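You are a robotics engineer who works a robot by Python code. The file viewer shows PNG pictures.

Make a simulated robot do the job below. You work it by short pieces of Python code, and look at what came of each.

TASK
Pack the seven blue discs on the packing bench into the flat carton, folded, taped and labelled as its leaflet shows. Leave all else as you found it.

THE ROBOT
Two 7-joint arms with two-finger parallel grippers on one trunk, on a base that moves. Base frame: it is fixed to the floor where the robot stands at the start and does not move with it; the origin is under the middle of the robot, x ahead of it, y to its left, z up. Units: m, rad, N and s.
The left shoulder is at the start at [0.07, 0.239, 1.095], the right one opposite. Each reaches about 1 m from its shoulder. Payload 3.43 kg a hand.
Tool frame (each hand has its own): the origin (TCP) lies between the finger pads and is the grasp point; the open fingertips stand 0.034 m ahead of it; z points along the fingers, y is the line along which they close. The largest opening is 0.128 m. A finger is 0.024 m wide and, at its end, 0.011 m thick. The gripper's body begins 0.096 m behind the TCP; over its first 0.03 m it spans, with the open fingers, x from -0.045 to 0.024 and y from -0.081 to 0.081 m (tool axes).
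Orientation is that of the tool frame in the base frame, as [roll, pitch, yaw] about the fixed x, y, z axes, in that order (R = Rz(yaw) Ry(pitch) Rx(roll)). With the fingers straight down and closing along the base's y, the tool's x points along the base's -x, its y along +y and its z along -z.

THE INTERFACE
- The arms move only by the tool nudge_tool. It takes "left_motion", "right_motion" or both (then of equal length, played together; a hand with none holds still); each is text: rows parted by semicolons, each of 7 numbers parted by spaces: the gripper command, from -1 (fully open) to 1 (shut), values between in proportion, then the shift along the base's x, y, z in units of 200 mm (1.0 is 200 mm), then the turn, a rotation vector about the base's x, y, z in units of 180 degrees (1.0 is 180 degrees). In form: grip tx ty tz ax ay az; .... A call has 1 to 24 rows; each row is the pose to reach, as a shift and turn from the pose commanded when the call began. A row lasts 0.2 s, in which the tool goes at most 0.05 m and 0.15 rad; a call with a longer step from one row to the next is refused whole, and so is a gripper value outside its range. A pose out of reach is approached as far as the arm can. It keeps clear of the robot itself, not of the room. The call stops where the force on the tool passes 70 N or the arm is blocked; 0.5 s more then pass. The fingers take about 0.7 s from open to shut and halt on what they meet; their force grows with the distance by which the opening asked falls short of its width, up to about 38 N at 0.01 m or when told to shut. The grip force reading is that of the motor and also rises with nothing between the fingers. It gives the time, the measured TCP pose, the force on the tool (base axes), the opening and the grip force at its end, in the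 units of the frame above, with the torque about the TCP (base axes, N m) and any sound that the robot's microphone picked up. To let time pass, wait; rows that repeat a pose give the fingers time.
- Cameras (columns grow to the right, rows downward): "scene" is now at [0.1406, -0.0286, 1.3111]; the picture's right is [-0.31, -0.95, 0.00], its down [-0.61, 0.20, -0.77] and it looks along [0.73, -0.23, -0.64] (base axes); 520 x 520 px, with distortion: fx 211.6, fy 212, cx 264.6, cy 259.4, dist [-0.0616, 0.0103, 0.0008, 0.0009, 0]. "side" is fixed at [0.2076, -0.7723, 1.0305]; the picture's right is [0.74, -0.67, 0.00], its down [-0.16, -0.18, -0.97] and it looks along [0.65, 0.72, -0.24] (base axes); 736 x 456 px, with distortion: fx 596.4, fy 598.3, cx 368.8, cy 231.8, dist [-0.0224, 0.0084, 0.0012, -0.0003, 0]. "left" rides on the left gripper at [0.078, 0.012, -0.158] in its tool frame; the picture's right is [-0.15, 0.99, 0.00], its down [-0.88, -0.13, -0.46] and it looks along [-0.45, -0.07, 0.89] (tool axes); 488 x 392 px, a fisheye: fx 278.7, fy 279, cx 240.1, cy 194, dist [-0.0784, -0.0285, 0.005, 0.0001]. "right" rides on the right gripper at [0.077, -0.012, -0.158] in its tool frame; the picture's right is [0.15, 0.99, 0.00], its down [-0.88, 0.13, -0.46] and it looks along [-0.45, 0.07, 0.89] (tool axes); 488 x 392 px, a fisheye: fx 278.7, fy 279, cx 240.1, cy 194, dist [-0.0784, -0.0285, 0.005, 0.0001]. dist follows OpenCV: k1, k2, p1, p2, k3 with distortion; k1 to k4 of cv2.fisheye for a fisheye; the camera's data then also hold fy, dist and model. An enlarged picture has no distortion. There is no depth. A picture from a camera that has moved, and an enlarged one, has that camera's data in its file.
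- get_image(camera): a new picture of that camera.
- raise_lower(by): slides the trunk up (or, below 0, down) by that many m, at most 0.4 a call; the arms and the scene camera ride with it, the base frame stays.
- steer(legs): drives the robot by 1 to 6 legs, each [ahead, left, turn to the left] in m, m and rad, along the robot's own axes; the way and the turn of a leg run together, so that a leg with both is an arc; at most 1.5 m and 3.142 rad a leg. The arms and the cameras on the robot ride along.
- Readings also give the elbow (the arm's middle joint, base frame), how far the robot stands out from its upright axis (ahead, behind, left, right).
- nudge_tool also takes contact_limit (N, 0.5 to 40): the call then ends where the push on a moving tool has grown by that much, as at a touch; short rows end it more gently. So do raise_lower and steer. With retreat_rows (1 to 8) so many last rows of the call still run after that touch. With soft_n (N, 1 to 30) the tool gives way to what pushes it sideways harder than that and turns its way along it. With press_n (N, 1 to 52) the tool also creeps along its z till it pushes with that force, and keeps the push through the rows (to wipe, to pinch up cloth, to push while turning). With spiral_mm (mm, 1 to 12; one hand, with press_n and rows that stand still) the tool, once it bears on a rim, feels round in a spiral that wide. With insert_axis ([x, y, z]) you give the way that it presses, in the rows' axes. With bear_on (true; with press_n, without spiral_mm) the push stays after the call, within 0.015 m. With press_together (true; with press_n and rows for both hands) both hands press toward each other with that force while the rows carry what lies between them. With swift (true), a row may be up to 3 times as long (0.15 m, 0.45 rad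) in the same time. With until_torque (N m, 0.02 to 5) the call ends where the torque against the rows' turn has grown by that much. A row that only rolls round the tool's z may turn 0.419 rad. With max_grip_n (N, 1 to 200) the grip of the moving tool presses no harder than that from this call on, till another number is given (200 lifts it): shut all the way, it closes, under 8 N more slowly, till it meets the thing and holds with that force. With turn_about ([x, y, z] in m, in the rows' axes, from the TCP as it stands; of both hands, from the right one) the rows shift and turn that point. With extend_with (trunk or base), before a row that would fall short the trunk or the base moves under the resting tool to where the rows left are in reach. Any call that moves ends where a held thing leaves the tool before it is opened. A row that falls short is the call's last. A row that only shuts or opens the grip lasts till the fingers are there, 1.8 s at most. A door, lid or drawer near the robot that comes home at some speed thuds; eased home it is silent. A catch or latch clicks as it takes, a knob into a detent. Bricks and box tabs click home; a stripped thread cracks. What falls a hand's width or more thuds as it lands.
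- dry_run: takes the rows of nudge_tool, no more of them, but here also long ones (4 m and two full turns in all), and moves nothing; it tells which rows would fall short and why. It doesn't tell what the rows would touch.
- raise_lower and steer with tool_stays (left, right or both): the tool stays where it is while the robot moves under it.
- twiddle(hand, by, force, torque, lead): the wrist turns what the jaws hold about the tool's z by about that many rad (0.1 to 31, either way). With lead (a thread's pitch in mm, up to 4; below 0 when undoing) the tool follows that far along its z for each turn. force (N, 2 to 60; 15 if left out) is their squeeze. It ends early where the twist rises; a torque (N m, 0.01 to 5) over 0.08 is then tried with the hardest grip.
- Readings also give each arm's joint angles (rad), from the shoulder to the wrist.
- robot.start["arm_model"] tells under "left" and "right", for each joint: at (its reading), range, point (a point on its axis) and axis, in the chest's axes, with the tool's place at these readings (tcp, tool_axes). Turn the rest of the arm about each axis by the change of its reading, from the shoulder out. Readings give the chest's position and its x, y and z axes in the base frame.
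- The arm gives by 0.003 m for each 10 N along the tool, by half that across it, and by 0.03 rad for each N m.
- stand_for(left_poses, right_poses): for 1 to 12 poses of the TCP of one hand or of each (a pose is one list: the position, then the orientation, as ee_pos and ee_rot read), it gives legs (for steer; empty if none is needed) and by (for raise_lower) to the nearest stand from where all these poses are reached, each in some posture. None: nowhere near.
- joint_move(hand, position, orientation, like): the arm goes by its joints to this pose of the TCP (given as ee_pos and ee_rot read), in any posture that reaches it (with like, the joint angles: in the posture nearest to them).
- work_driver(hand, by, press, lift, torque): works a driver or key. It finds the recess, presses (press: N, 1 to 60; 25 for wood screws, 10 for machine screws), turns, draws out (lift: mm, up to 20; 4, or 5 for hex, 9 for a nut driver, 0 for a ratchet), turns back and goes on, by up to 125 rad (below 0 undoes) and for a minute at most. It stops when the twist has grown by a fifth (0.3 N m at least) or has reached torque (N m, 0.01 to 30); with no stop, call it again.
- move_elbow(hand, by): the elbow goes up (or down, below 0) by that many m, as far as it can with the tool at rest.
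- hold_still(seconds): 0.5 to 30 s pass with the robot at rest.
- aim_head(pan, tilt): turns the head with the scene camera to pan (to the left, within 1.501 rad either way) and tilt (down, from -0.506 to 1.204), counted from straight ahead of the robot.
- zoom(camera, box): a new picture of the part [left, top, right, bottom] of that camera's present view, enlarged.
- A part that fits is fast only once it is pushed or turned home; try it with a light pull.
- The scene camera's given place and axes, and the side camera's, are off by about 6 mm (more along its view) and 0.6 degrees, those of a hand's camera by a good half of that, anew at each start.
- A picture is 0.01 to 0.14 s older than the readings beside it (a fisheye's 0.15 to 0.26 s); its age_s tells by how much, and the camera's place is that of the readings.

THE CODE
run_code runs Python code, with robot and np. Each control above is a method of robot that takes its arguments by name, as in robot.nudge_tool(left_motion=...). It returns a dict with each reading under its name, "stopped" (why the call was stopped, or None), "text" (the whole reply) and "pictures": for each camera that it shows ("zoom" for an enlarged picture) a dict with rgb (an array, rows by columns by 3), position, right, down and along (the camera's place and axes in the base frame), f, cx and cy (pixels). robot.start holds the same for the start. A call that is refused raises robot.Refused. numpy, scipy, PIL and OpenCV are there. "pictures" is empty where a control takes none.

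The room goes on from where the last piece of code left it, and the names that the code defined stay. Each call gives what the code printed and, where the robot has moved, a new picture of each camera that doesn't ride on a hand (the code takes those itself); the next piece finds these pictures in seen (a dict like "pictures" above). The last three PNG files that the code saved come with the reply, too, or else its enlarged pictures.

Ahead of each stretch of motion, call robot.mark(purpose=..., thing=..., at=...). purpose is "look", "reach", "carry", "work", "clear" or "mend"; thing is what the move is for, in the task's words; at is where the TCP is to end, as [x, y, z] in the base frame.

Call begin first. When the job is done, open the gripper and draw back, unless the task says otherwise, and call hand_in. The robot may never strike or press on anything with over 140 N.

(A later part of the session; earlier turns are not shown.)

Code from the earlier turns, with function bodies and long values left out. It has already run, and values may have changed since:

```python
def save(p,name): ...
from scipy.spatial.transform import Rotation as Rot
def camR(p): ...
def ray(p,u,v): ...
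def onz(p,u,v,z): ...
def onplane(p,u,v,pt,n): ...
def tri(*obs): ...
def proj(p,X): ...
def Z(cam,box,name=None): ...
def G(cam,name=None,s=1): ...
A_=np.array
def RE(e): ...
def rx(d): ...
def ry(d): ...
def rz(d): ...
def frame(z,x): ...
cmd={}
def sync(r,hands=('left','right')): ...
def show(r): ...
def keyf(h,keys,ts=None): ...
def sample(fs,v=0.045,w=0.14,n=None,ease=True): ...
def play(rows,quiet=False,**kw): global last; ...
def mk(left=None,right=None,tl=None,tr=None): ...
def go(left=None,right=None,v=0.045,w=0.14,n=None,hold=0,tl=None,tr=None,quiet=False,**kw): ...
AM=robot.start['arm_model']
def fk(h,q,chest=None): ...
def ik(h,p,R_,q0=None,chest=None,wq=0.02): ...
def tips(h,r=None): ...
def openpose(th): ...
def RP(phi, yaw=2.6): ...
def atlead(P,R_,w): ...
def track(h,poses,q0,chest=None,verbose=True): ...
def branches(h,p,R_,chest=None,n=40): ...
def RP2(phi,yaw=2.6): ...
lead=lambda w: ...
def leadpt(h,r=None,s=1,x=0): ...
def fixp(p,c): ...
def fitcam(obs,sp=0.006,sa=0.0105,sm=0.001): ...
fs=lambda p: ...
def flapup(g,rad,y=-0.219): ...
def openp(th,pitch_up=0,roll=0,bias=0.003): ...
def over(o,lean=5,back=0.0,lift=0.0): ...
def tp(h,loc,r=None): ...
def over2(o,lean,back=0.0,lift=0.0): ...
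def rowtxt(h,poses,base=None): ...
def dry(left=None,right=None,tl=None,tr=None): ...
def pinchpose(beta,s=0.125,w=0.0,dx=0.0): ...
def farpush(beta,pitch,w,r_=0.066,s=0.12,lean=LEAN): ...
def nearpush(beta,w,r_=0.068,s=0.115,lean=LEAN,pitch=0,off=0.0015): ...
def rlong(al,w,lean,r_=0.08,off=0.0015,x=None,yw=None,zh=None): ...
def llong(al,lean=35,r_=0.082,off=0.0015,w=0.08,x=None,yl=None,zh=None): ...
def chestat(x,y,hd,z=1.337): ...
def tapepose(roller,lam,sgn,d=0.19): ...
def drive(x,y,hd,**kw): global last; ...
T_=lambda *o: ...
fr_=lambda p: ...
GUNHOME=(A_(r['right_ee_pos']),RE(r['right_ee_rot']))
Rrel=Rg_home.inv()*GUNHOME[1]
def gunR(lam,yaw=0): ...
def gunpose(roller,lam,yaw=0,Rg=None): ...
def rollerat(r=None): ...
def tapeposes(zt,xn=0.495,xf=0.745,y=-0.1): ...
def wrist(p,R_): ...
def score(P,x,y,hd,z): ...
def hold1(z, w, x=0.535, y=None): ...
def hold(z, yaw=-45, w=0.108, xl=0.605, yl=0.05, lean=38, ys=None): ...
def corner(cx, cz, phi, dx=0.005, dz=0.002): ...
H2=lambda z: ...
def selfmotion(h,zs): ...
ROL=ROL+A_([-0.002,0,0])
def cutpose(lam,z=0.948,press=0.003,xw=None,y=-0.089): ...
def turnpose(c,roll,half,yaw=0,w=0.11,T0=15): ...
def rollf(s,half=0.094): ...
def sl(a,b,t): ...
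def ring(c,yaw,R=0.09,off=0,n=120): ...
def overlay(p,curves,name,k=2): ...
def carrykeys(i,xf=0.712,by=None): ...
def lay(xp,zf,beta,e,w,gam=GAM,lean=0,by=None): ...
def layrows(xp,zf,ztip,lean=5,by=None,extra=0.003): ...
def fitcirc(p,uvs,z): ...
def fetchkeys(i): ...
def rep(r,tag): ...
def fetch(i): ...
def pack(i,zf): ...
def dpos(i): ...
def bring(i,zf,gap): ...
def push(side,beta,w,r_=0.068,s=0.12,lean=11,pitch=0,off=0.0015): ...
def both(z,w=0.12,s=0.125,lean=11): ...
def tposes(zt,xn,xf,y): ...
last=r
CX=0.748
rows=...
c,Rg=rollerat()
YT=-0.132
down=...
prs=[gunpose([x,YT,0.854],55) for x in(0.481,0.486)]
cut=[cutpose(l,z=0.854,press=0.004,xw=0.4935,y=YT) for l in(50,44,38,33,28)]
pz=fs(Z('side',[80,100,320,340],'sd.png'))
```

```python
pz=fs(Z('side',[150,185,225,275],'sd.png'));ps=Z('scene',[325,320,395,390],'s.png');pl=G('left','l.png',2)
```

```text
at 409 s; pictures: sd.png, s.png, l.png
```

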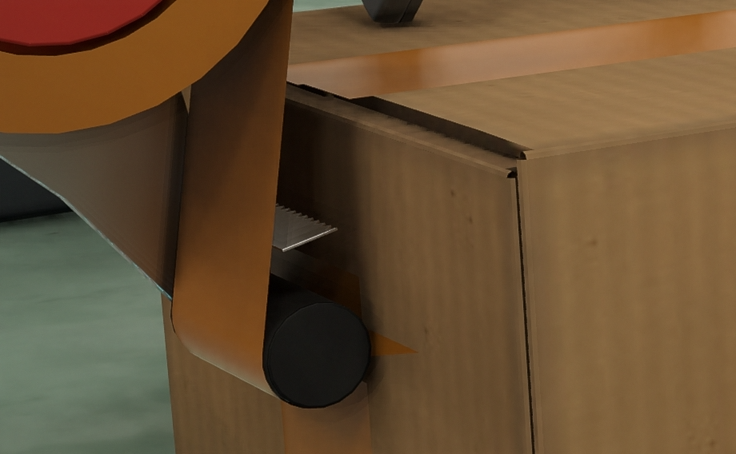

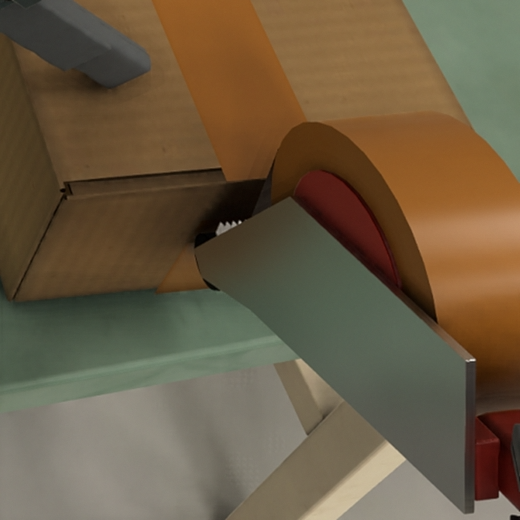

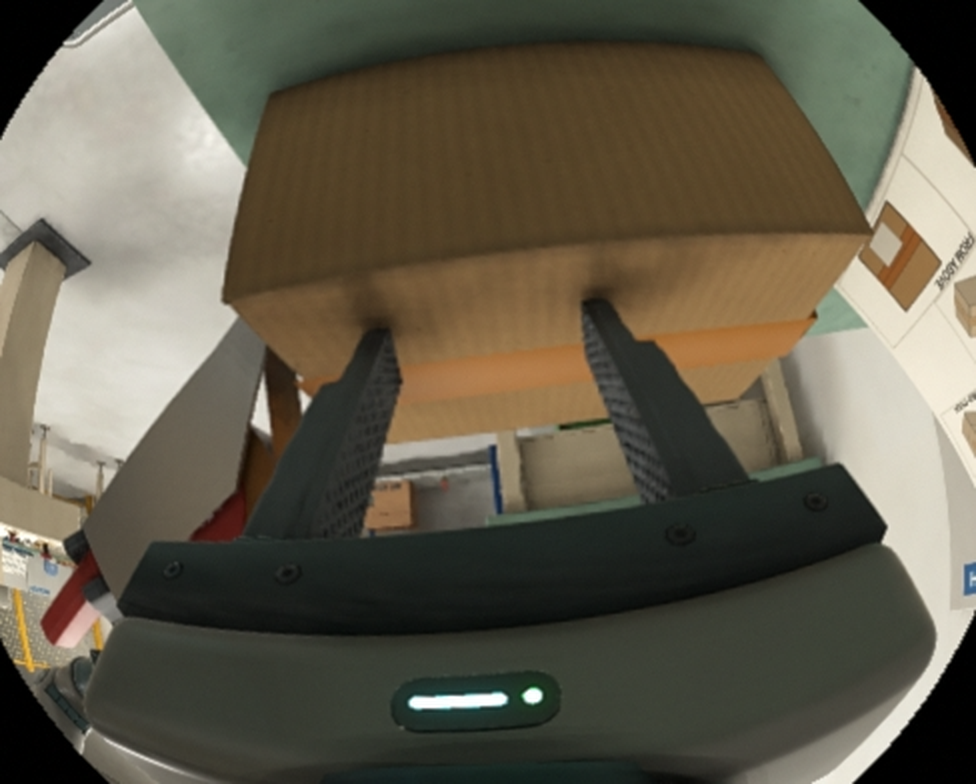

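```python
lim=A_(AM['right']['range']);print(lim.T)
def manifold(h,p,R_,chest,q0,n=40,step=0.12):
    # walk the self-motion both ways from a solution, ignoring limits
    Rm=R_.as_matrix()
    def err(q):
        a,b,_=fk(h,q,chest);return np.r_[a-p,Rot.from_matrix(b@Rm.T).as_rotvec()*0.3]
    def J(q):
        e=err(q);return np.c_[[ (err(q+1e-5*np.eye(7)[i])-e)/1e-5 for i in range(7)]].T,e
    def fix(q):
        for _ in range(25):
            j,e=J(q)
            if np.linalg.norm(e)<1e-5: return q,j
            d=np.linalg.lstsq(j,e,rcond=1e-4)[0];q=q-d*min(1,0.4/np.abs(d).max())
        return None,None
    q,j=fix(A_(q0,float))
    if q is None: return []
    out=[q]
    for sg in(1,-1):
        qq,jj=q,j;prev=sg*np.linalg.svd(j)[2][-1]
        for k in range(n):
            v=np.linalg.svd(jj)[2][-1];v*=np.sign(v@prev);prev=v
            qq,jj=fix(qq+step*v)
            if qq is None: break
            out=out+[qq] if sg>0 else [qq]+out
    return out
def marg(q): return np.minimum(q-lim[:,0],lim[:,1]-q).min()
qn=[0.68,1.21,-0.63,1.68,2.28,-1.25,1.66]
PS=[gunpose([0.76,-0.131,0.85],-3),gunpose([0.62,-0.131,0.915],25),gunpose([0.49,-0.131,0.915],58),gunpose([0.48,-0.131,0.852],60)]
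for ch in[(0.085,0.218,0,1.345),(-0.02,0.218,0,1.345),(0.085,0.1,0,1.455),(0.06,0.0,0,1.455),(0.06,-0.1,0,1.455),(0.085,0.218,20,1.42),(0.04,0.1,20,1.455)]:
    print(ch);q=qn
    for p,R_,w in PS:
        M=manifold('right',p,R_,chestat(*ch),q,n=22,step=0.15)
        if not M: print('   none');continue
        m=[marg(x) for x in M];k=int(np.argmax(m));q=M[k]
        sh=A_([ch[0],ch[1],ch[3]])+rz(ch[2]).apply([0.074,-0.239,0])
        print('   d %.3f best %.2f'%(np.linalg.norm(p-0.236*R_.apply([0,0,1])-sh),m[k]),np.round(q,2),'elb',np.round(fk('right',q,chestat(*ch))[2][3],2),''.join('#' if a>0.25 else '+' if a>0 else '.' for a in m))
```

```text
[[-1.1519 -0.4014 -2.5656  0.0349 -2.8623 -2.0071 -3.002 ]
 [ 2.9671  2.5656  2.5656  2.5133  2.8623  2.0071  3.002 ]]
(0.085, 0.218, 0, 1.345)
   d 0.746 best 0.39 [ 1.23  0.7  -1.28  0.6   2.4  -1.62  1.41] elb [ 0.49 -0.27  1.24] ..............+++++++########+++.............
   d 0.492 best 0.59 [ 0.04  0.96  0.22  1.93  2.   -1.42  1.64] elb [ 0.2  -0.37  1.11] .........+++++++++++++###################+++.
   d 0.401 best 0.28 [-0.62  0.36  0.92  2.23  2.06 -1.63  0.87] elb [-0.06 -0.19  1.01] ................++++#####++..................
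   d 0.444 best 0.40 [-0.69  0.31  0.81  2.1   2.   -1.61  0.6 ] elb [-0.08 -0.18  1.02] .............+++++#####+++...................
(-0.02, 0.218, 0, 1.345)
   none
   d 0.572 best 0.72 [ 0.51  1.08 -0.38  1.63  2.14 -1.26  1.48] elb [ 0.18 -0.39  1.18] .........+++++#################+++...........
   d 0.432 best 0.38 [-0.36  0.45  0.74  2.13  1.92 -1.58  0.99] elb [-0.06 -0.23  0.99] .................++++##########+++...........
   d 0.468 best 0.50 [-0.51  0.48  0.61  2.02  1.96 -1.43  0.69] elb [-0.11 -0.24  1.01] .........+++############++...................
(0.085, 0.1, 0, 1.455)
   d 0.737 best 0.60 [ 1.01  0.56 -1.07  0.7   2.2  -1.41  1.45] elb [ 0.49 -0.34  1.27] .......++++++++##############+++.............
   d 0.467 best 0.50 [ 0.03  0.55  0.14  2.01  1.6  -1.49  1.67] elb [ 0.2  -0.37  1.1 ] ...........+++#######################+++.....
   d 0.401 best 0.28 [-0.6   0.05  0.66  2.23  1.7  -1.64  0.66] elb [-0.07 -0.18  1.09] ........+++++++++##########++................
   d 0.461 best 0.46 [-0.7   0.14  0.5   2.04  1.74 -1.45  0.38] elb [-0.09 -0.21  1.11] .....+++################++...................
(0.06, 0.0, 0, 1.455)
   d 0.739 best 0.65 [ 1.04  0.41 -1.1   0.68  2.17 -1.31  1.52] elb [ 0.49 -0.38  1.27] .............+++#################++++++++++++
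   d 0.453 best 0.45 [ 0.14  0.39 -0.02  2.06  1.39 -1.48  1.8 ] elb [ 0.22 -0.4   1.07] .........+++#########################+++.....
   d 0.365 best 0.17 [-0.54 -0.19  0.53  2.34  1.44 -1.69  0.69] elb [-0.06 -0.17  1.08] ...+++++++++++++++++++++++++++++.............
   d 0.430 best 0.37 [-0.67  0.01  0.31  2.14  1.52 -1.36  0.45] elb [-0.11 -0.25  1.1 ] .++###################++++...................
(0.06, -0.1, 0, 1.455)
   d 0.731 best 0.71 [ 1.04  0.31 -1.13  0.76  2.12 -1.17  1.64] elb [ 0.5  -0.44  1.26] .............+++####################+++++++++
   d 0.440 best 0.41 [ 0.16  0.13 -0.1   2.1   1.13 -1.56  1.86] elb [ 0.23 -0.39  1.04] ...+++#######################++..............
   d 0.350 best 0.12 [-0.11  0.91 -1.09  2.39 -0.29 -0.25  2.66] elb [ 0.12 -0.66  1.17] ...............++++++++++++++++++++++++++++++
   d 0.417 best 0.33 [-0.25  0.82 -0.98  2.18 -0.42 -0.05  2.65] elb [ 0.07 -0.63  1.15] #######################+++...................
(0.085, 0.218, 20, 1.42)
   d 0.721 best 0.48 [ 0.62  1.14 -0.73  0.85  2.39 -1.52  1.35] elb [ 0.49 -0.29  1.27] ..............++++##########+++++............
   d 0.494 best 0.31 [ 1.8   2.06 -2.23  1.93  2.55 -0.93  0.94] elb [ 0.21 -0.41  1.36] ..................................++++######+
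   d 0.472 best 0.00 [ 1.66  2.56 -2.54  2.01  2.72 -1.   -0.23] elb [-0.01 -0.33  1.36] ..................+..........................
   d 0.522 best -0.08 [ 1.85  2.65 -2.64  1.84  2.58 -1.1  -0.26] elb [-0.02 -0.31  1.29] .............................................
(0.04, 0.1, 20, 1.455)
   d 0.722 best 0.61 [ 0.71  0.94 -0.72  0.85  2.23 -1.4   1.46] elb [ 0.48 -0.35  1.27] ..............++++#############+++++.........
   d 0.462 best 0.04 [ 1.8   1.74 -2.47  2.03  2.82 -0.5   0.74] elb [ 0.29 -0.52  1.42] ........................................++...
   d 0.418 best -0.14 [ 1.95  2.66 -2.71  2.18  2.3  -0.77  0.12] elb [-0.05 -0.41  1.29] .............................................
   d 0.477 best -0.23 [ 2.06  2.74 -2.8   1.99  2.29 -0.88 -0.04] elb [-0.06 -0.38  1.24] .............................................
at 409 s; pictures: none, as the robot has not moved
```

```python
XW=0.4905
robot.mark(purpose='mend',thing='tape on the near wall',at=cutpose(35,z=0.852,press=0.005,xw=XW,y=YT)[0].tolist())
seq=[(52,49,46),(43,40),(37,34),(31,28)]
print(robot.dry_run(right_motion=rowtxt('right',[cutpose(l,z=0.852,press=0.005,xw=XW,y=YT) for s in seq for l in s]))['text'])
for s in seq:
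    r=play({'right':[cutpose(l,z=0.852,press=0.005,xw=XW,y=YT) for l in s]},True)
    c,Rg=rollerat();a=Rg.apply([1,0,0])
    print(s,'lam %.1f'%np.degrees(np.arctan2(a[0],-a[2])),c.round(4),r['right_force'],np.round(r['right_joint angles'],2),r['stopped'],[l for l in r['text'].split('\n') if 'heard' in l or 'short' in l])
    if 'snap' in r['text'] or r['stopped']: break
pz=fs(Z('side',[150,185,225,275],'sd.png'))
```

```text
every row is in reach
(52, 49, 46) lam 45.2 [ 0.4779 -0.132   0.8504] [-1.5, -0.5, -5.3] [ 1.91  2.15 -2.48  2.21  2.42 -0.86  0.53] None []
(43, 40) lam 38.8 [ 0.4771 -0.1316  0.8493] [-3.3, -0.1, -3.1] [ 1.86  2.06 -2.42  2.23  2.43 -0.83  0.69] None ['heard: snap']
at 411 s; pictures: scene, side, sd.png
```

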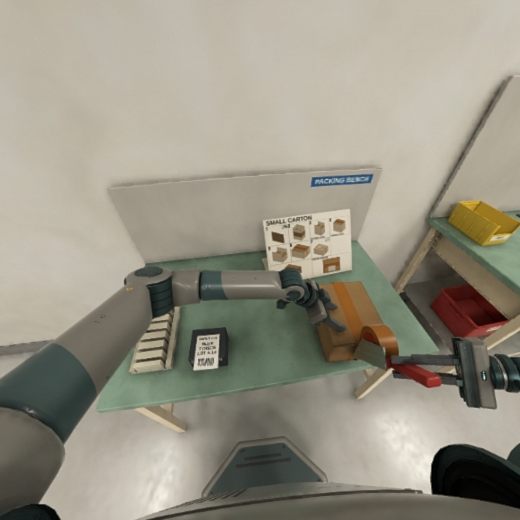

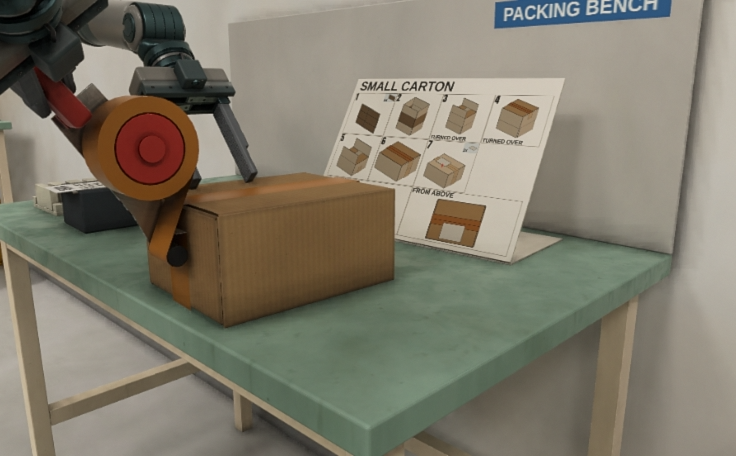

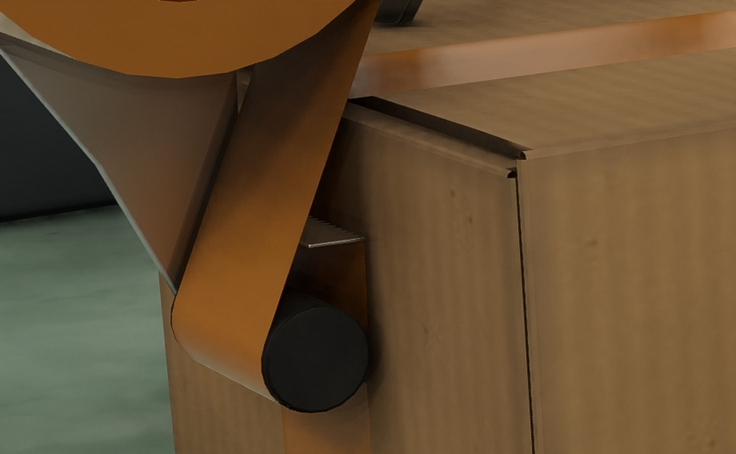

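```python
K=[gunpose([0.462,-0.134,0.856],39),gunpose([0.452,-0.138,0.91],37),gunpose([0.475,-0.14,0.955],32),gunpose([0.56,-0.14,0.965],21),gunpose([0.68,-0.138,0.962],8),gunpose([0.765,-0.134,0.945],0),gunpose([0.783,-0.132,0.90],-2),gunpose([0.776,-0.131,0.865],-3),gunpose([0.767,-0.131,0.85],-3)]
if dry(right=K):
    robot.mark(purpose='mend',thing='tape on the top seam',at=K[-1][0].tolist())
    r=go(right=K,v=0.042,w=0.11);print(rollerat()[0])
    ps=Z('scene',[300,260,410,380],'s.png');pz=fs(Z('side',[130,180,250,330],'sd.png'))
```

```text
16 rows: every row is in reach
t 415.2 stopped: None
  left p [ 0.586  -0.0538  0.9374] rot [3.141 0.742 1.572] F [-2.2  0.2 10.7] T [-0.15  0.02  0.11] open 0.0705 gf 0.1 
     q [ 1.154  0.031 -1.682  1.541  1.164 -0.7   -0.017] elb [0.5449 0.4412 1.1705]
  right p [ 0.8129 -0.1393  1.0589] rot [-3.044 -1.045  1.484] F [ 0.4  0.6 -5.2] T [-0.06  0.12  0.02] open 0.0217 gf 38.2 
     q [ 1.251  0.712 -1.328  0.627  2.44  -1.585  1.408] elb [ 0.4842 -0.2777  1.246 ]
  >> right joints allow a turn about the tool's z of: [1.571, -4.363]
[ 0.7692 -0.1305  0.8492]
at 415 s; pictures: scene, side, s.png, sd.png
```

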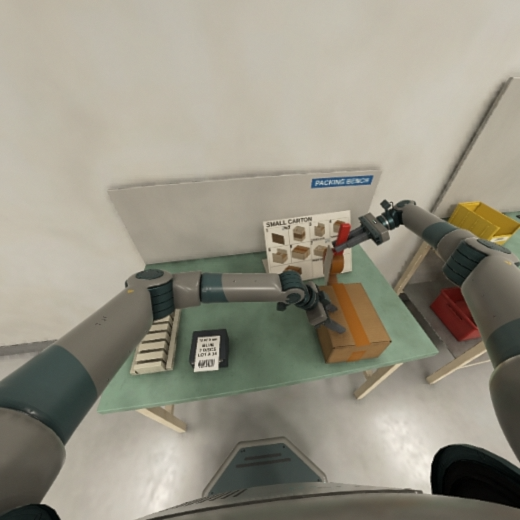

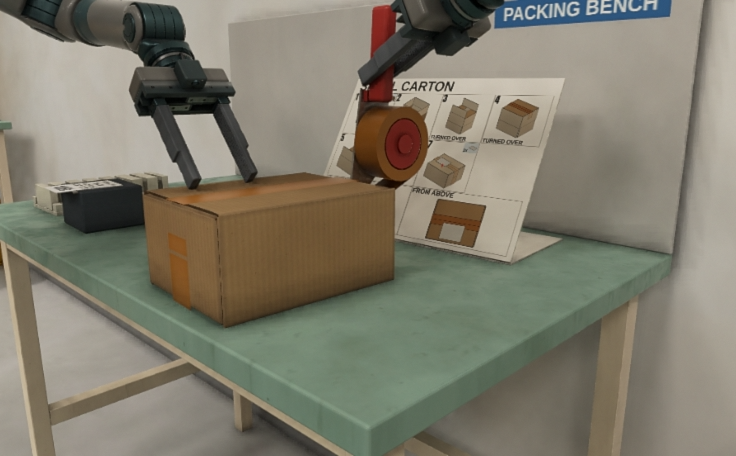

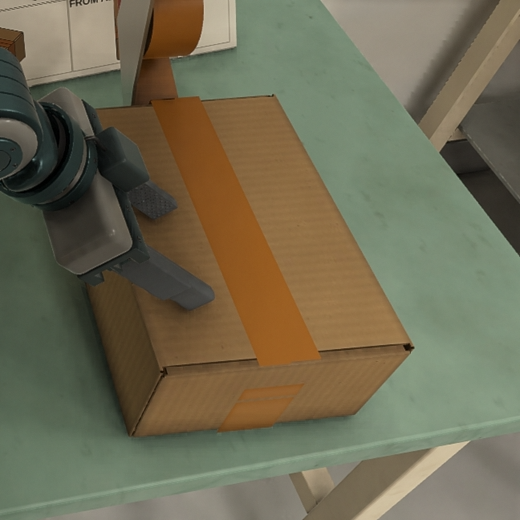

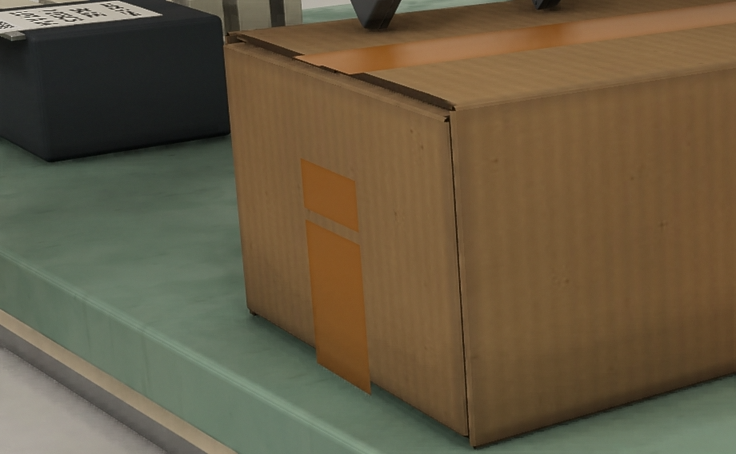

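```python
YT=-0.1315
robot.mark(purpose='mend',thing='tape on the top seam',at=gunpose([0.63,YT,0.9135],20)[0].tolist())
rows=[gunpose([x,YT,0.85],-3) for x in(0.762,0.757,0.7525,0.752)]+[gunpose([CX+0.004,YT,z],-3) for z in(0.856,0.868,0.882,0.896,0.903)]
for ph,lam in[(30,-1),(60,2),(90,5)]:
    x,z=corner(CX-0.001,0.905,ph,0.007,0.003);rows.append(gunpose([x,YT,z],lam))
rows+=[gunpose([x,YT,0.9138],lam) for x,lam in[(0.735,6),(0.718,8),(0.70,10),(0.68,13),(0.66,16),(0.642,19),(0.63,21)]]
t=robot.dry_run(right_motion=rowtxt('right',rows))['text'];print(t);assert 'every row' in t
r=play({'right':rows});print(rollerat()[0])
M=manifold('right',cmd['right'][0],cmd['right'][1],None,last['right_joint angles'],n=24,step=0.15)
for q in M[::2]: print(np.round(q,2),'m %.2f'%marg(q),np.round(fk('right',q)[2][3],2))
```

```text
every row is in reach
t 419.6 stopped: None
  left p [ 0.586  -0.0538  0.9374] rot [3.141 0.744 1.573] F [-0.2  0.6  9.6] T [-0.11 -0.01  0.08] open 0.0705 gf 0.2 
     q [ 1.155  0.031 -1.682  1.538  1.171 -0.698 -0.024] elb [0.5448 0.4398 1.171 ]
  right p [ 0.5849 -0.1412  1.126 ] rot [ 2.478 -0.939  2.129] F [ 2.  -0.4  2.7] T [-0.05 -0.2   0.03] open 0.0217 gf 38.6 
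     q [ 0.955  1.473 -1.197  1.881  2.56  -0.92   1.248] elb [ 0.2232 -0.4469  1.312 ]
  >> right joints allow a turn about the tool's z of: [1.745, -4.363]
  >> heard: rip, rip, rip
[ 0.6308 -0.1326  0.9167]
[ 2.38  0.84 -3.35  1.86  3.8  -0.97  0.11] m -0.94 [ 0.37 -0.35  1.53]
[ 2.41  0.96 -3.26  1.86  3.62 -0.89  0.27] m -0.76 [ 0.34 -0.38  1.5 ]
[ 2.42  1.07 -3.15  1.86  3.44 -0.84  0.44] m -0.59 [ 0.32 -0.4   1.48]
[ 2.41  1.18 -3.04  1.86  3.25 -0.81  0.61] m -0.48 [ 0.29 -0.42  1.45]
[ 2.36  1.27 -2.9   1.86  3.07 -0.81  0.78] m -0.34 [ 0.27 -0.43  1.42]
[ 2.26  1.35 -2.72  1.86  2.92 -0.82  0.91] m -0.16 [ 0.26 -0.44  1.39]
[ 2.11  1.4  -2.52  1.86  2.82 -0.84  1.01] m 0.04 [ 0.25 -0.44  1.37]
[ 1.94  1.43 -2.3   1.86  2.75 -0.86  1.07] m 0.11 [ 0.24 -0.44  1.36]
[ 1.74  1.45 -2.08  1.86  2.7  -0.88  1.12] m 0.17 [ 0.24 -0.45  1.34]
[ 1.55  1.46 -1.86  1.86  2.66 -0.89  1.16] m 0.21 [ 0.24 -0.45  1.33]
[ 1.35  1.46 -1.64  1.86  2.62 -0.9   1.19] m 0.24 [ 0.23 -0.45  1.33]
[ 1.15  1.46 -1.42  1.86  2.59 -0.92  1.22] m 0.27 [ 0.23 -0.45  1.32]
[ 0.95  1.45 -1.2   1.86  2.55 -0.93  1.25] m 0.31 [ 0.23 -0.45  1.31]
[ 0.76  1.44 -0.98  1.86  2.52 -0.95  1.28] m 0.35 [ 0.23 -0.45  1.3 ]
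[ 0.57  1.42 -0.76  1.86  2.47 -0.98  1.32] m 0.39 [ 0.22 -0.44  1.28]
[ 0.4   1.38 -0.54  1.86  2.41 -1.02  1.38] m 0.46 [ 0.22 -0.44  1.27]
[ 0.25  1.31 -0.32  1.86  2.32 -1.08  1.46] m 0.55 [ 0.22 -0.44  1.24]
[ 0.17  1.2  -0.14  1.86  2.2  -1.19  1.55] m 0.65 [ 0.22 -0.42  1.19]
[ 0.15  1.06  0.02  1.86  2.08 -1.33  1.65] m 0.65 [ 0.22 -0.4   1.15]
[ 0.18  0.91  0.15  1.86  1.96 -1.5   1.73] m 0.50 [ 0.23 -0.37  1.1 ]
[ 0.23  0.76  0.27  1.86  1.86 -1.69  1.8 ] m 0.32 [ 0.26 -0.33  1.06]
[ 0.29  0.61  0.39  1.86  1.76 -1.88  1.85] m 0.13 [ 0.29 -0.28  1.02]
[ 0.37  0.47  0.51  1.86  1.66 -2.08  1.88] m -0.07 [ 0.32 -0.23  1.01]
[ 0.47  0.33  0.63  1.86  1.56 -2.27  1.89] m -0.27 [ 0.36 -0.18  1.  ]
[ 0.57  0.21  0.76  1.86  1.45 -2.46  1.87] m -0.45 [ 0.4  -0.14  1.01]
at 420 s; pictures: scene, side
```

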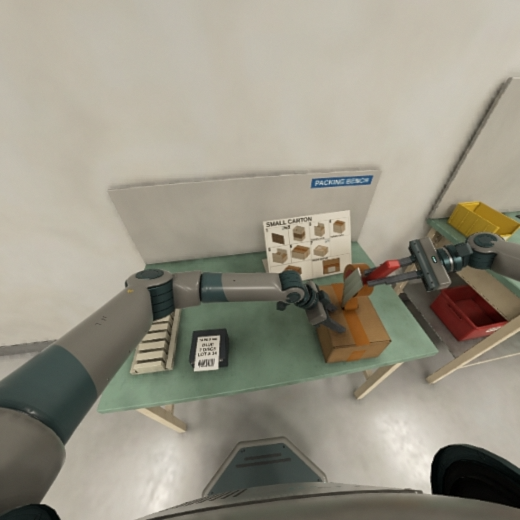

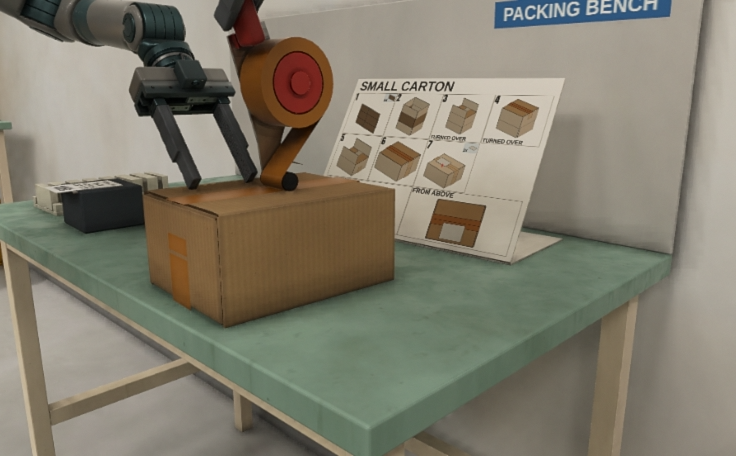

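```python
robot.mark(purpose='mend',thing='tape on the top seam',at=cmd['right'][0].tolist())
r=robot.move_elbow(hand='right',by=-0.21);last=r;show(r);print(rollerat()[0],cmd['right'][0])
```

```text
t 422.6 stopped: None
  left p [ 0.586  -0.0538  0.9374] rot [-3.141  0.742  1.573] F [-0.3  0.2  9.6] T [-0.06 -0.02  0.06] open 0.0705 gf 0.1 
     q [ 1.152  0.03  -1.684  1.532  1.171 -0.696 -0.028] elb [0.5473 0.4359 1.1673]
  right p [ 0.5836 -0.141   1.1263] rot [ 2.49  -0.937  2.116] F [-1.1 -0.9  5.4] T [-0.18 -0.07 -0.01] open 0.0217 gf 38.4 
     q [ 0.15   0.942  0.159  1.883  1.979 -1.471  1.735] elb [ 0.2255 -0.3723  1.1088]
[ 0.6285 -0.1337  0.9168] [ 0.5852 -0.1403  1.1233]
at 423 s; pictures: scene, side
```

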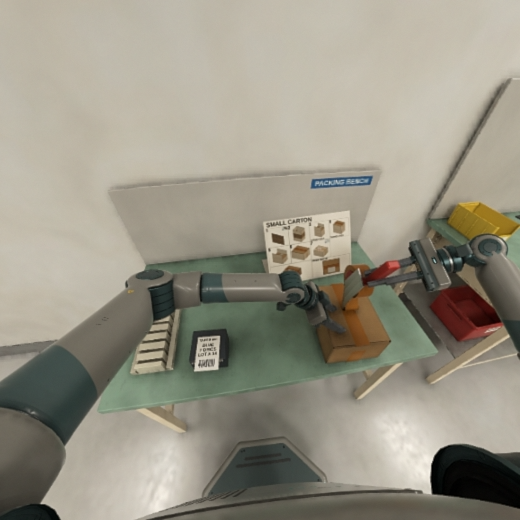

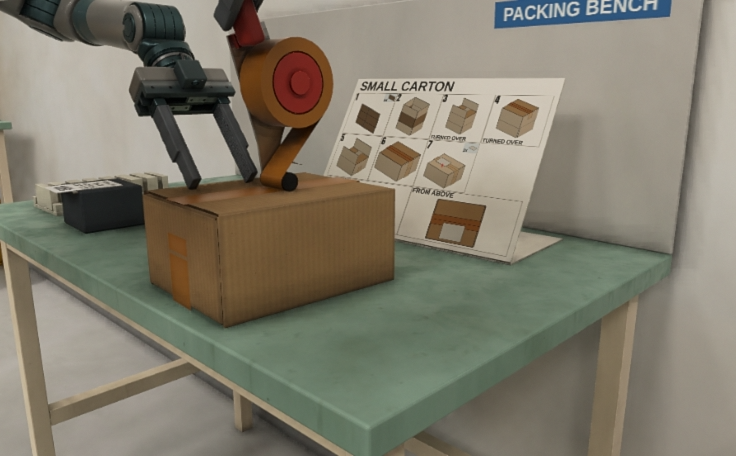

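```python
YT=-0.131
top=[gunpose([x,YT,z],lam) for x,z,lam in[(0.622,0.9135,23),(0.608,0.9135,27),(0.593,0.913,32),(0.578,0.913,37),(0.563,0.913,42),(0.548,0.9125,47),(0.533,0.9125,52),(0.519,0.9125,56),(0.508,0.9125,60),(0.502,0.9125,62)]]
cor=[gunpose([x,YT,z],62) for x,z in[(0.495,0.913),(0.489,0.9135),(0.485,0.913),(0.4822,0.911),(0.4815,0.907),(0.4825,0.902),(0.4835,0.896)]]
wall=[gunpose([0.484,YT,z],62) for z in(0.888,0.878,0.868,0.858,0.85)]
t=robot.dry_run(right_motion=rowtxt('right',top+cor+wall))['text'];print(t);assert 'every row' in t
robot.mark(purpose='mend',thing='tape on the top seam',at=top[-1][0].tolist())
r=play({'right':top});print(rollerat()[0])
pz=fs(Z('side',[130,150,250,270],'sd.png'))
c,Rg=rollerat();print(proj(pz,c+[0,-0.026,0]))
track('right',[(p,R_) for p,R_,w in (cor+wall)[::3]+wall[-1:]],last['right_joint angles']);
```

```text
every row is in reach
t 425.3 stopped: None
  left p [ 0.586  -0.0538  0.9374] rot [3.141 0.743 1.573] F [-0.2 -0.2  9.7] T [-0.12 -0.01  0.08] open 0.0705 gf 0.0 
     q [ 1.155  0.03  -1.682  1.529  1.178 -0.696 -0.033] elb [0.5486 0.4382 1.17  ]
  right p [ 0.3287 -0.1366  1.0428] rot [ 1.819 -0.415  2.567] F [-0.4 -0.6  0.7] T [-0.03 -0.46  0.02] open 0.0217 gf 38.1 
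     q [-0.62   0.304  0.913  2.213  2.056 -1.639  0.757] elb [-0.0592 -0.1764  1.0095]
  >> right joints allow a turn about the tool's z of: [2.618, -3.84]
  >> heard: rip, rip
[ 0.501  -0.1271  0.9155]
[[366.9053 160.959 ]]
    [-0.62  0.31  0.91  2.21  2.05 -1.64  0.76] err 0.000 elb [-0.06 -0.18  1.01]
    [-0.65  0.29  0.93  2.21  2.06 -1.66  0.74] err 0.000 elb [-0.07 -0.17  1.01]
    [-0.64  0.28  0.91  2.18  2.04 -1.67  0.7 ] err 0.000 elb [-0.07 -0.17  1.01]
    [-0.63  0.26  0.87  2.12  1.99 -1.68  0.63] err 0.000 elb [-0.07 -0.16  1.  ]
    [-0.62  0.24  0.85  2.08  1.97 -1.69  0.59] err 0.000 elb [-0.07 -0.15  1.  ]
at 425 s; pictures: scene, side, sd.png
```

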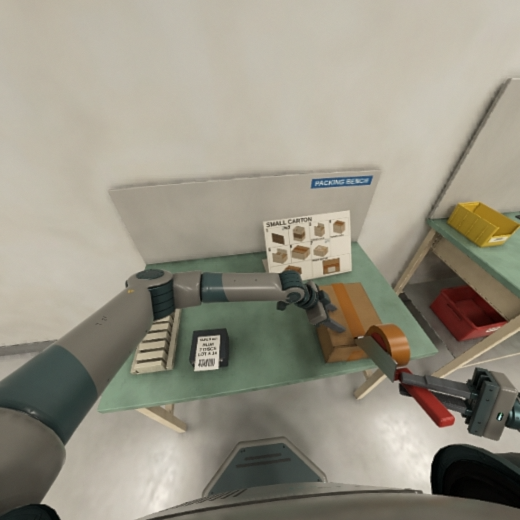

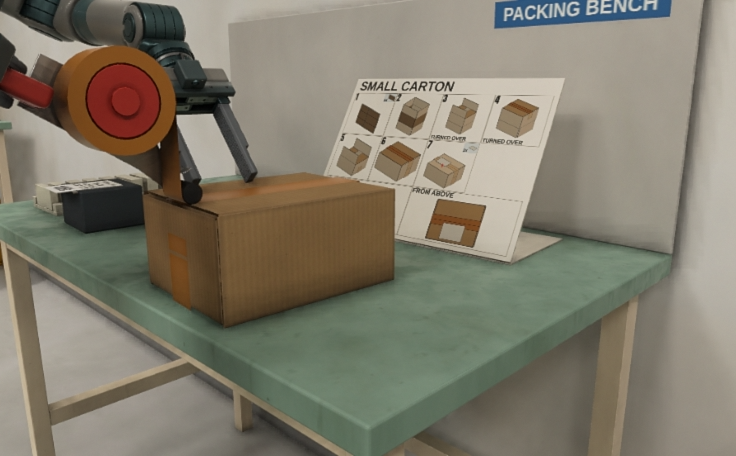

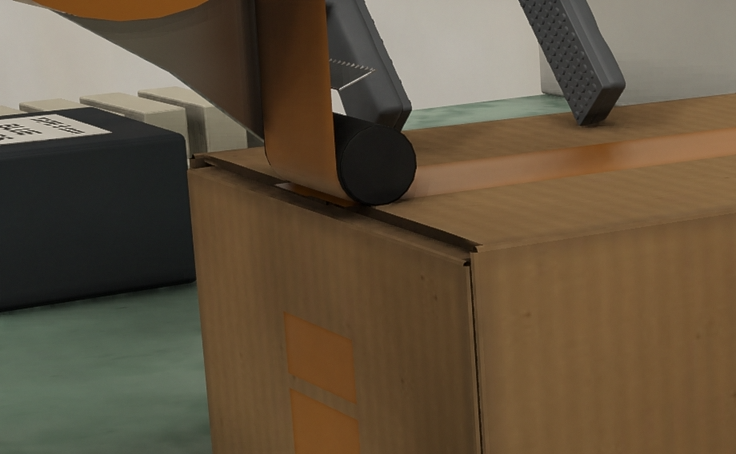

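```python
YT=-0.1325
cor=[gunpose([x,YT,z],62) for x,z in[(0.495,0.9125),(0.489,0.9125),(0.485,0.912),(0.4822,0.910),(0.4815,0.906),(0.4825,0.901),(0.4835,0.895)]]
robot.mark(purpose='mend',thing='tape on the near wall',at=cor[-1][0].tolist())
r=play({'right':cor});print(rollerat()[0])
pz=fs(Z('side',[130,150,250,270],'sd.png'))
```

```text
t 427.3 stopped: None
  left p [ 0.586  -0.0538  0.9374] rot [-3.141  0.741  1.571] F [1.3 0.9 9. ] T [-0.12 -0.02  0.08] open 0.0705 gf 0.0 
     q [ 1.154  0.028 -1.682  1.527  1.18  -0.696 -0.035] elb [0.5464 0.4382 1.17  ]
  right p [ 0.3096 -0.1418  1.0237] rot [ 1.829 -0.428  2.564] F [-5.   0.5  0. ] T [-0.04  0.36  0.06] open 0.0217 gf 37.7 
     q [-0.651  0.271  0.922  2.178  2.047 -1.681  0.702] elb [-0.0726 -0.1633  1.0095]
  >> right joints allow a turn about the tool's z of: [2.793, -3.84]
  >> heard: rip
[ 0.4798 -0.1322  0.8937]
at 427 s; pictures: scene, side, sd.png
```

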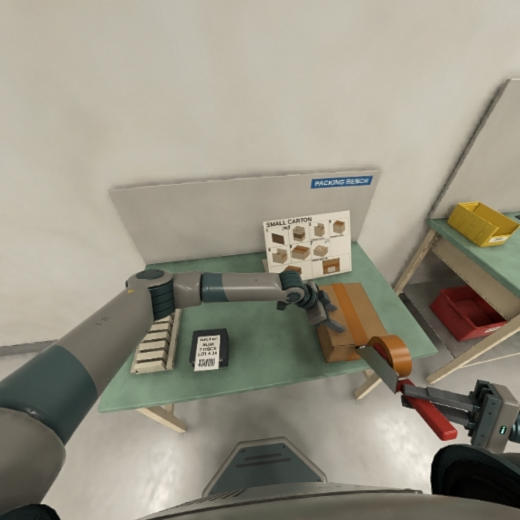

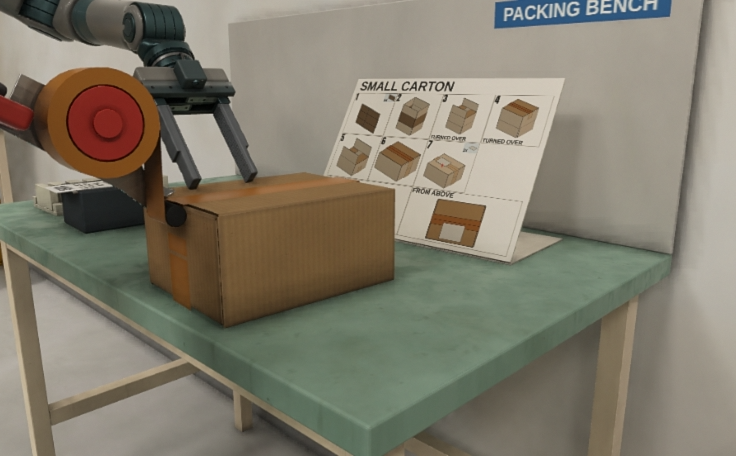

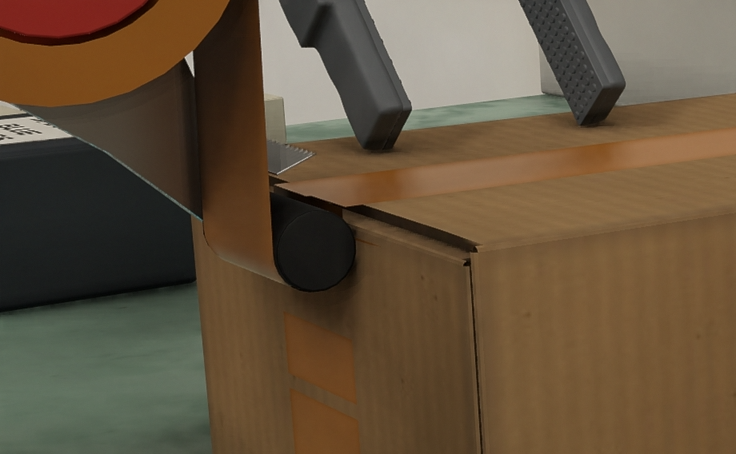

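```python
z0=0.895
robot.mark(purpose='mend',thing='tape on the near wall',at=gunpose([0.4835,YT,0.851],60)[0].tolist())
for k,lam in enumerate((61,60,59)):
    rows=[gunpose([x,YT,z0+dz],lam) for x,dz in[(0.478,0),(0.476,-0.007),(0.4775,-0.0145),(0.4835,-0.0145)]]
    r=play({'right':rows},True);z0-=0.0145
    print(rollerat()[0].round(4),r['right_force'],r['left_force'],r['stopped'],[l for l in r['text'].split('\n') if 'heard' in l or 'short' in l])
    if 'snap' in r['text'] or r['stopped'] or r['right_force'][0]<-12: break
pz=fs(Z('side',[130,170,250,290],'sd.png'))
```

```text
[ 0.4776 -0.1316  0.8791] [-3.9, 1.2, -2.4] [1.6, 0.8, 9.3] None ['heard: rip']
[ 0.4778 -0.1313  0.866 ] [-2.8, 1.3, -3.3] [0.8, 1.6, 10.5] None []
[ 0.4791 -0.1303  0.8494] [-2.2, 1.3, -2.7] [1.1, 1.9, 9.3] None ['heard: rip']
at 431 s; pictures: scene, side, sd.png
```

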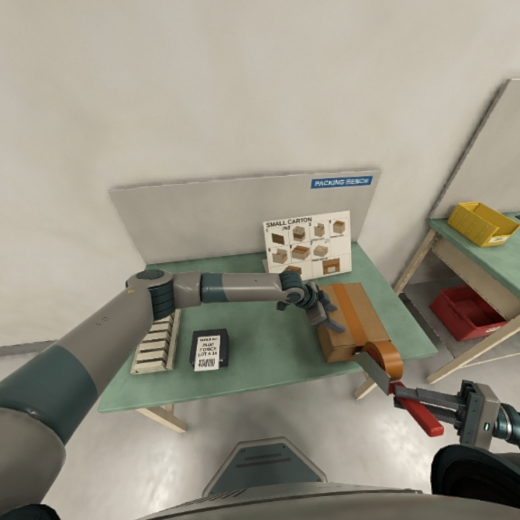

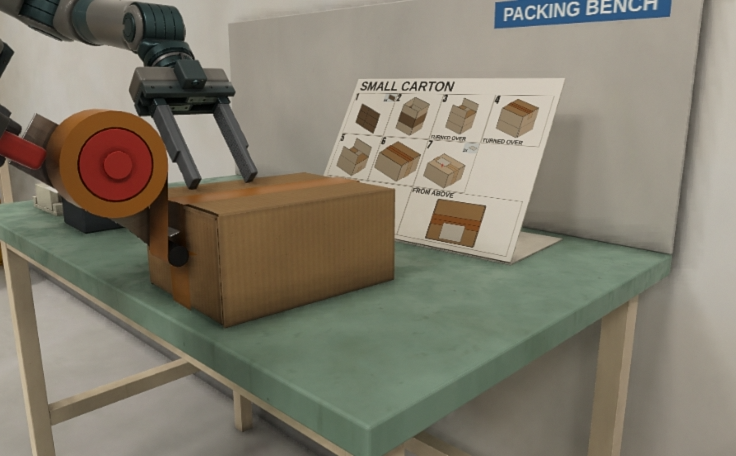

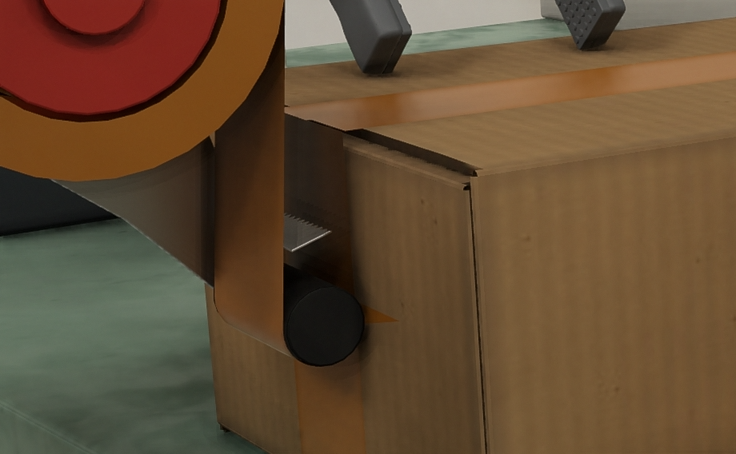

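```python
rows=[cutpose(l,z=0.8515,press=0.005,xw=XW,y=YT) for l in (55,49,44,40,37)]
t=robot.dry_run(right_motion=rowtxt('right',rows))['text'];print(t);assert 'every row' in t
robot.mark(purpose='work',thing='tape cut',at=rows[-1][0].tolist())
r=play({'right':rows});print(rollerat()[0])
# plan the carry to the gun's home
Rhome=GUNHOME[1];HB=(0.16,0.42,32)
def torobot(p,R_,frm,to):
    Q=rz(to[2]-frm[2]);return A_([to[0],to[1],0])+Q.apply(A_(p)-[frm[0],frm[1],0]),Q*R_
X0,Y0,H0d=last['robot x, y, heading'];NOW=(X0,Y0,np.degrees(H0d))
hv=torobot(GUNHOME[0]+[-0.01,0,0.18],Rhome,HB,NOW);print(hv[0],hv[0]+(hv[1]*Rrel.inv()).apply(ROL),last['chest position'])
RLB=frame([1,0,0],[0,-1,0])
Rl=cmd['left'][1]
print('left');qs=track('left',[([0.585,0.0,1.0],Rl),([0.58,0.2,1.06],sl(Rl,RLB,0.33)),([0.57,0.4,1.09],sl(Rl,RLB,0.66)),([0.56,0.58,1.1],RLB)],last['left_joint angles'])
for ch in[(0.02,0.0,0,1.30),(0.0,0.0,0,1.22)]:
    print(ch);track('left',[([0.49,0.37,1.0],RLB),([0.476,0.376,0.855],RLB),([0.5,0.15,0.96],ry(8)*RLB),([0.55,-0.085,0.935],ry(14)*RLB),([0.54,-0.085,0.95],ry(40)*RLB)],qs[-1],chestat(*ch))
print('right');Rr=cmd['right'][1]
qs=track('right',[(cmd['right'][0]+[-0.015,0,0.09],Rr),([0.5,-0.1,1.17],sl(Rr,hv[1],0.25)),([0.62,-0.04,1.15],sl(Rr,hv[1],0.5)),([0.72,0.02,1.08],sl(Rr,hv[1],0.75)),hv],last['right_joint angles'])
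track('right',[(GUNHOME[0]+[-0.01,0,0.04],Rhome),(GUNHOME[0],Rhome)],qs[-1],chestat(*HB,1.21));
```

```text
every row is in reach
t 432.5 stopped: None
  left p [ 0.586  -0.0539  0.9374] rot [-3.141  0.741  1.572] F [0.7 0.  9.8] T [-0.1   0.03  0.11] open 0.0705 gf 0.0 
     q [ 1.154  0.03  -1.682  1.531  1.176 -0.696 -0.031] elb [0.5451 0.4392 1.1694]
  right p [ 0.3777 -0.1418  1.0414] rot [ 2.163 -0.776  2.37 ] F [-3.   0.4 -5.5] T [ 0.03  1.01 -0.03] open 0.0217 gf 38.1 
     q [-0.55   0.55   0.752  2.203  1.955 -1.58   1.274] elb [-0.0084 -0.2637  1.0322]
  >> right joints allow a turn about the tool's z of: [2.094, -4.363]
  >> heard: snap
[ 0.4761 -0.1324  0.8511]
[0.7924 0.02   0.9983] [ 0.6918 -0.1691  0.9895] [0.0882, 0.215, 1.3463]
left
    [ 1.25  0.16 -1.64  1.72  1.23 -0.77  0.02] err 0.000 elb [0.56 0.49 1.21]
    [ 0.58  0.7  -1.03  2.22  0.8  -0.55  0.47] err 0.000 elb [0.36 0.71 1.07]
    [-0.25  0.64 -0.17  2.37  0.8  -0.3   0.73] err 0.000 elb [0.1  0.71 1.  ]
    [-0.35  0.09  0.41  2.47  0.64 -0.63  1.26] err 0.000 elb [0.04 0.51 0.94]
(0.02, 0.0, 0, 1.3)
    [-0.45  0.14  0.35  2.35  0.7  -0.41  1.19] err 0.000 elb [-0.06  0.31  0.91]
    [-0.54  0.33  0.08  1.95  0.64  0.16  1.26] err 0.000 elb [-0.09  0.38  0.94]
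    [-0.47 -0.35 -0.05  2.35  0.13 -0.48  1.1 ] err 0.000 elb [-0.06  0.09  0.93]
    [-0.25 -0.4  -0.6   1.9  -1.13 -0.67  2.2 ] err 0.001 elb [0.02 0.06 0.92]
    [-0.01 -0.4  -0.69  2.03 -0.76 -1.44  1.93] err 0.000 elb [0.11 0.05 0.91]
(0.0, 0.0, 0, 1.22)
    [-0.27  0.11  0.44  2.5   0.61 -0.74  1.32] err 0.000 elb [-0.01  0.3   0.8 ]
    [-0.49  0.24  0.22  2.16  0.65 -0.14  1.24] err 0.000 elb [-0.1   0.35  0.84]
    [-0.32 -0.4  -0.09  2.5  -0.02 -0.77  1.18] err 0.000 elb [-0.02  0.07  0.84]
    [-0.1  -0.4  -0.68  2.01 -0.99 -0.92  2.03] err 0.001 elb [0.06 0.05 0.83]
    [ 0.22 -0.4  -0.73  2.08 -0.7  -1.72  1.93] err 0.000 elb [0.18 0.05 0.85]
right
    [-0.56  0.66  0.91  2.33  2.12 -1.55  1.47] err 0.000 elb [ 0.   -0.31  1.06]
    [ 0.03  1.08  0.33  2.41  1.7  -1.44  2.19] err 0.000 elb [ 0.19 -0.41  1.16]
    [ 0.8   0.72 -0.4   2.2   1.26 -2.01  2.57] err 0.000 elb [ 0.41 -0.29  1.14]
    [ 1.15  0.51 -1.03  1.72  1.09 -2.01  2.73] err 0.000 elb [ 0.52 -0.21  1.21]
    [ 1.25  0.19 -1.31  0.97  0.94 -2.01  2.59] err 0.000 elb [ 0.56 -0.07  1.22]
    [ 1.24  0.21 -1.31  0.99  0.94 -2.    2.59] err 0.000 elb [0.72 0.42 1.08]
    [ 1.21  0.18 -1.33  0.87  0.91 -1.91  2.55] err 0.000 elb [0.71 0.43 1.07]
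at 432 s; pictures: scene, side
```

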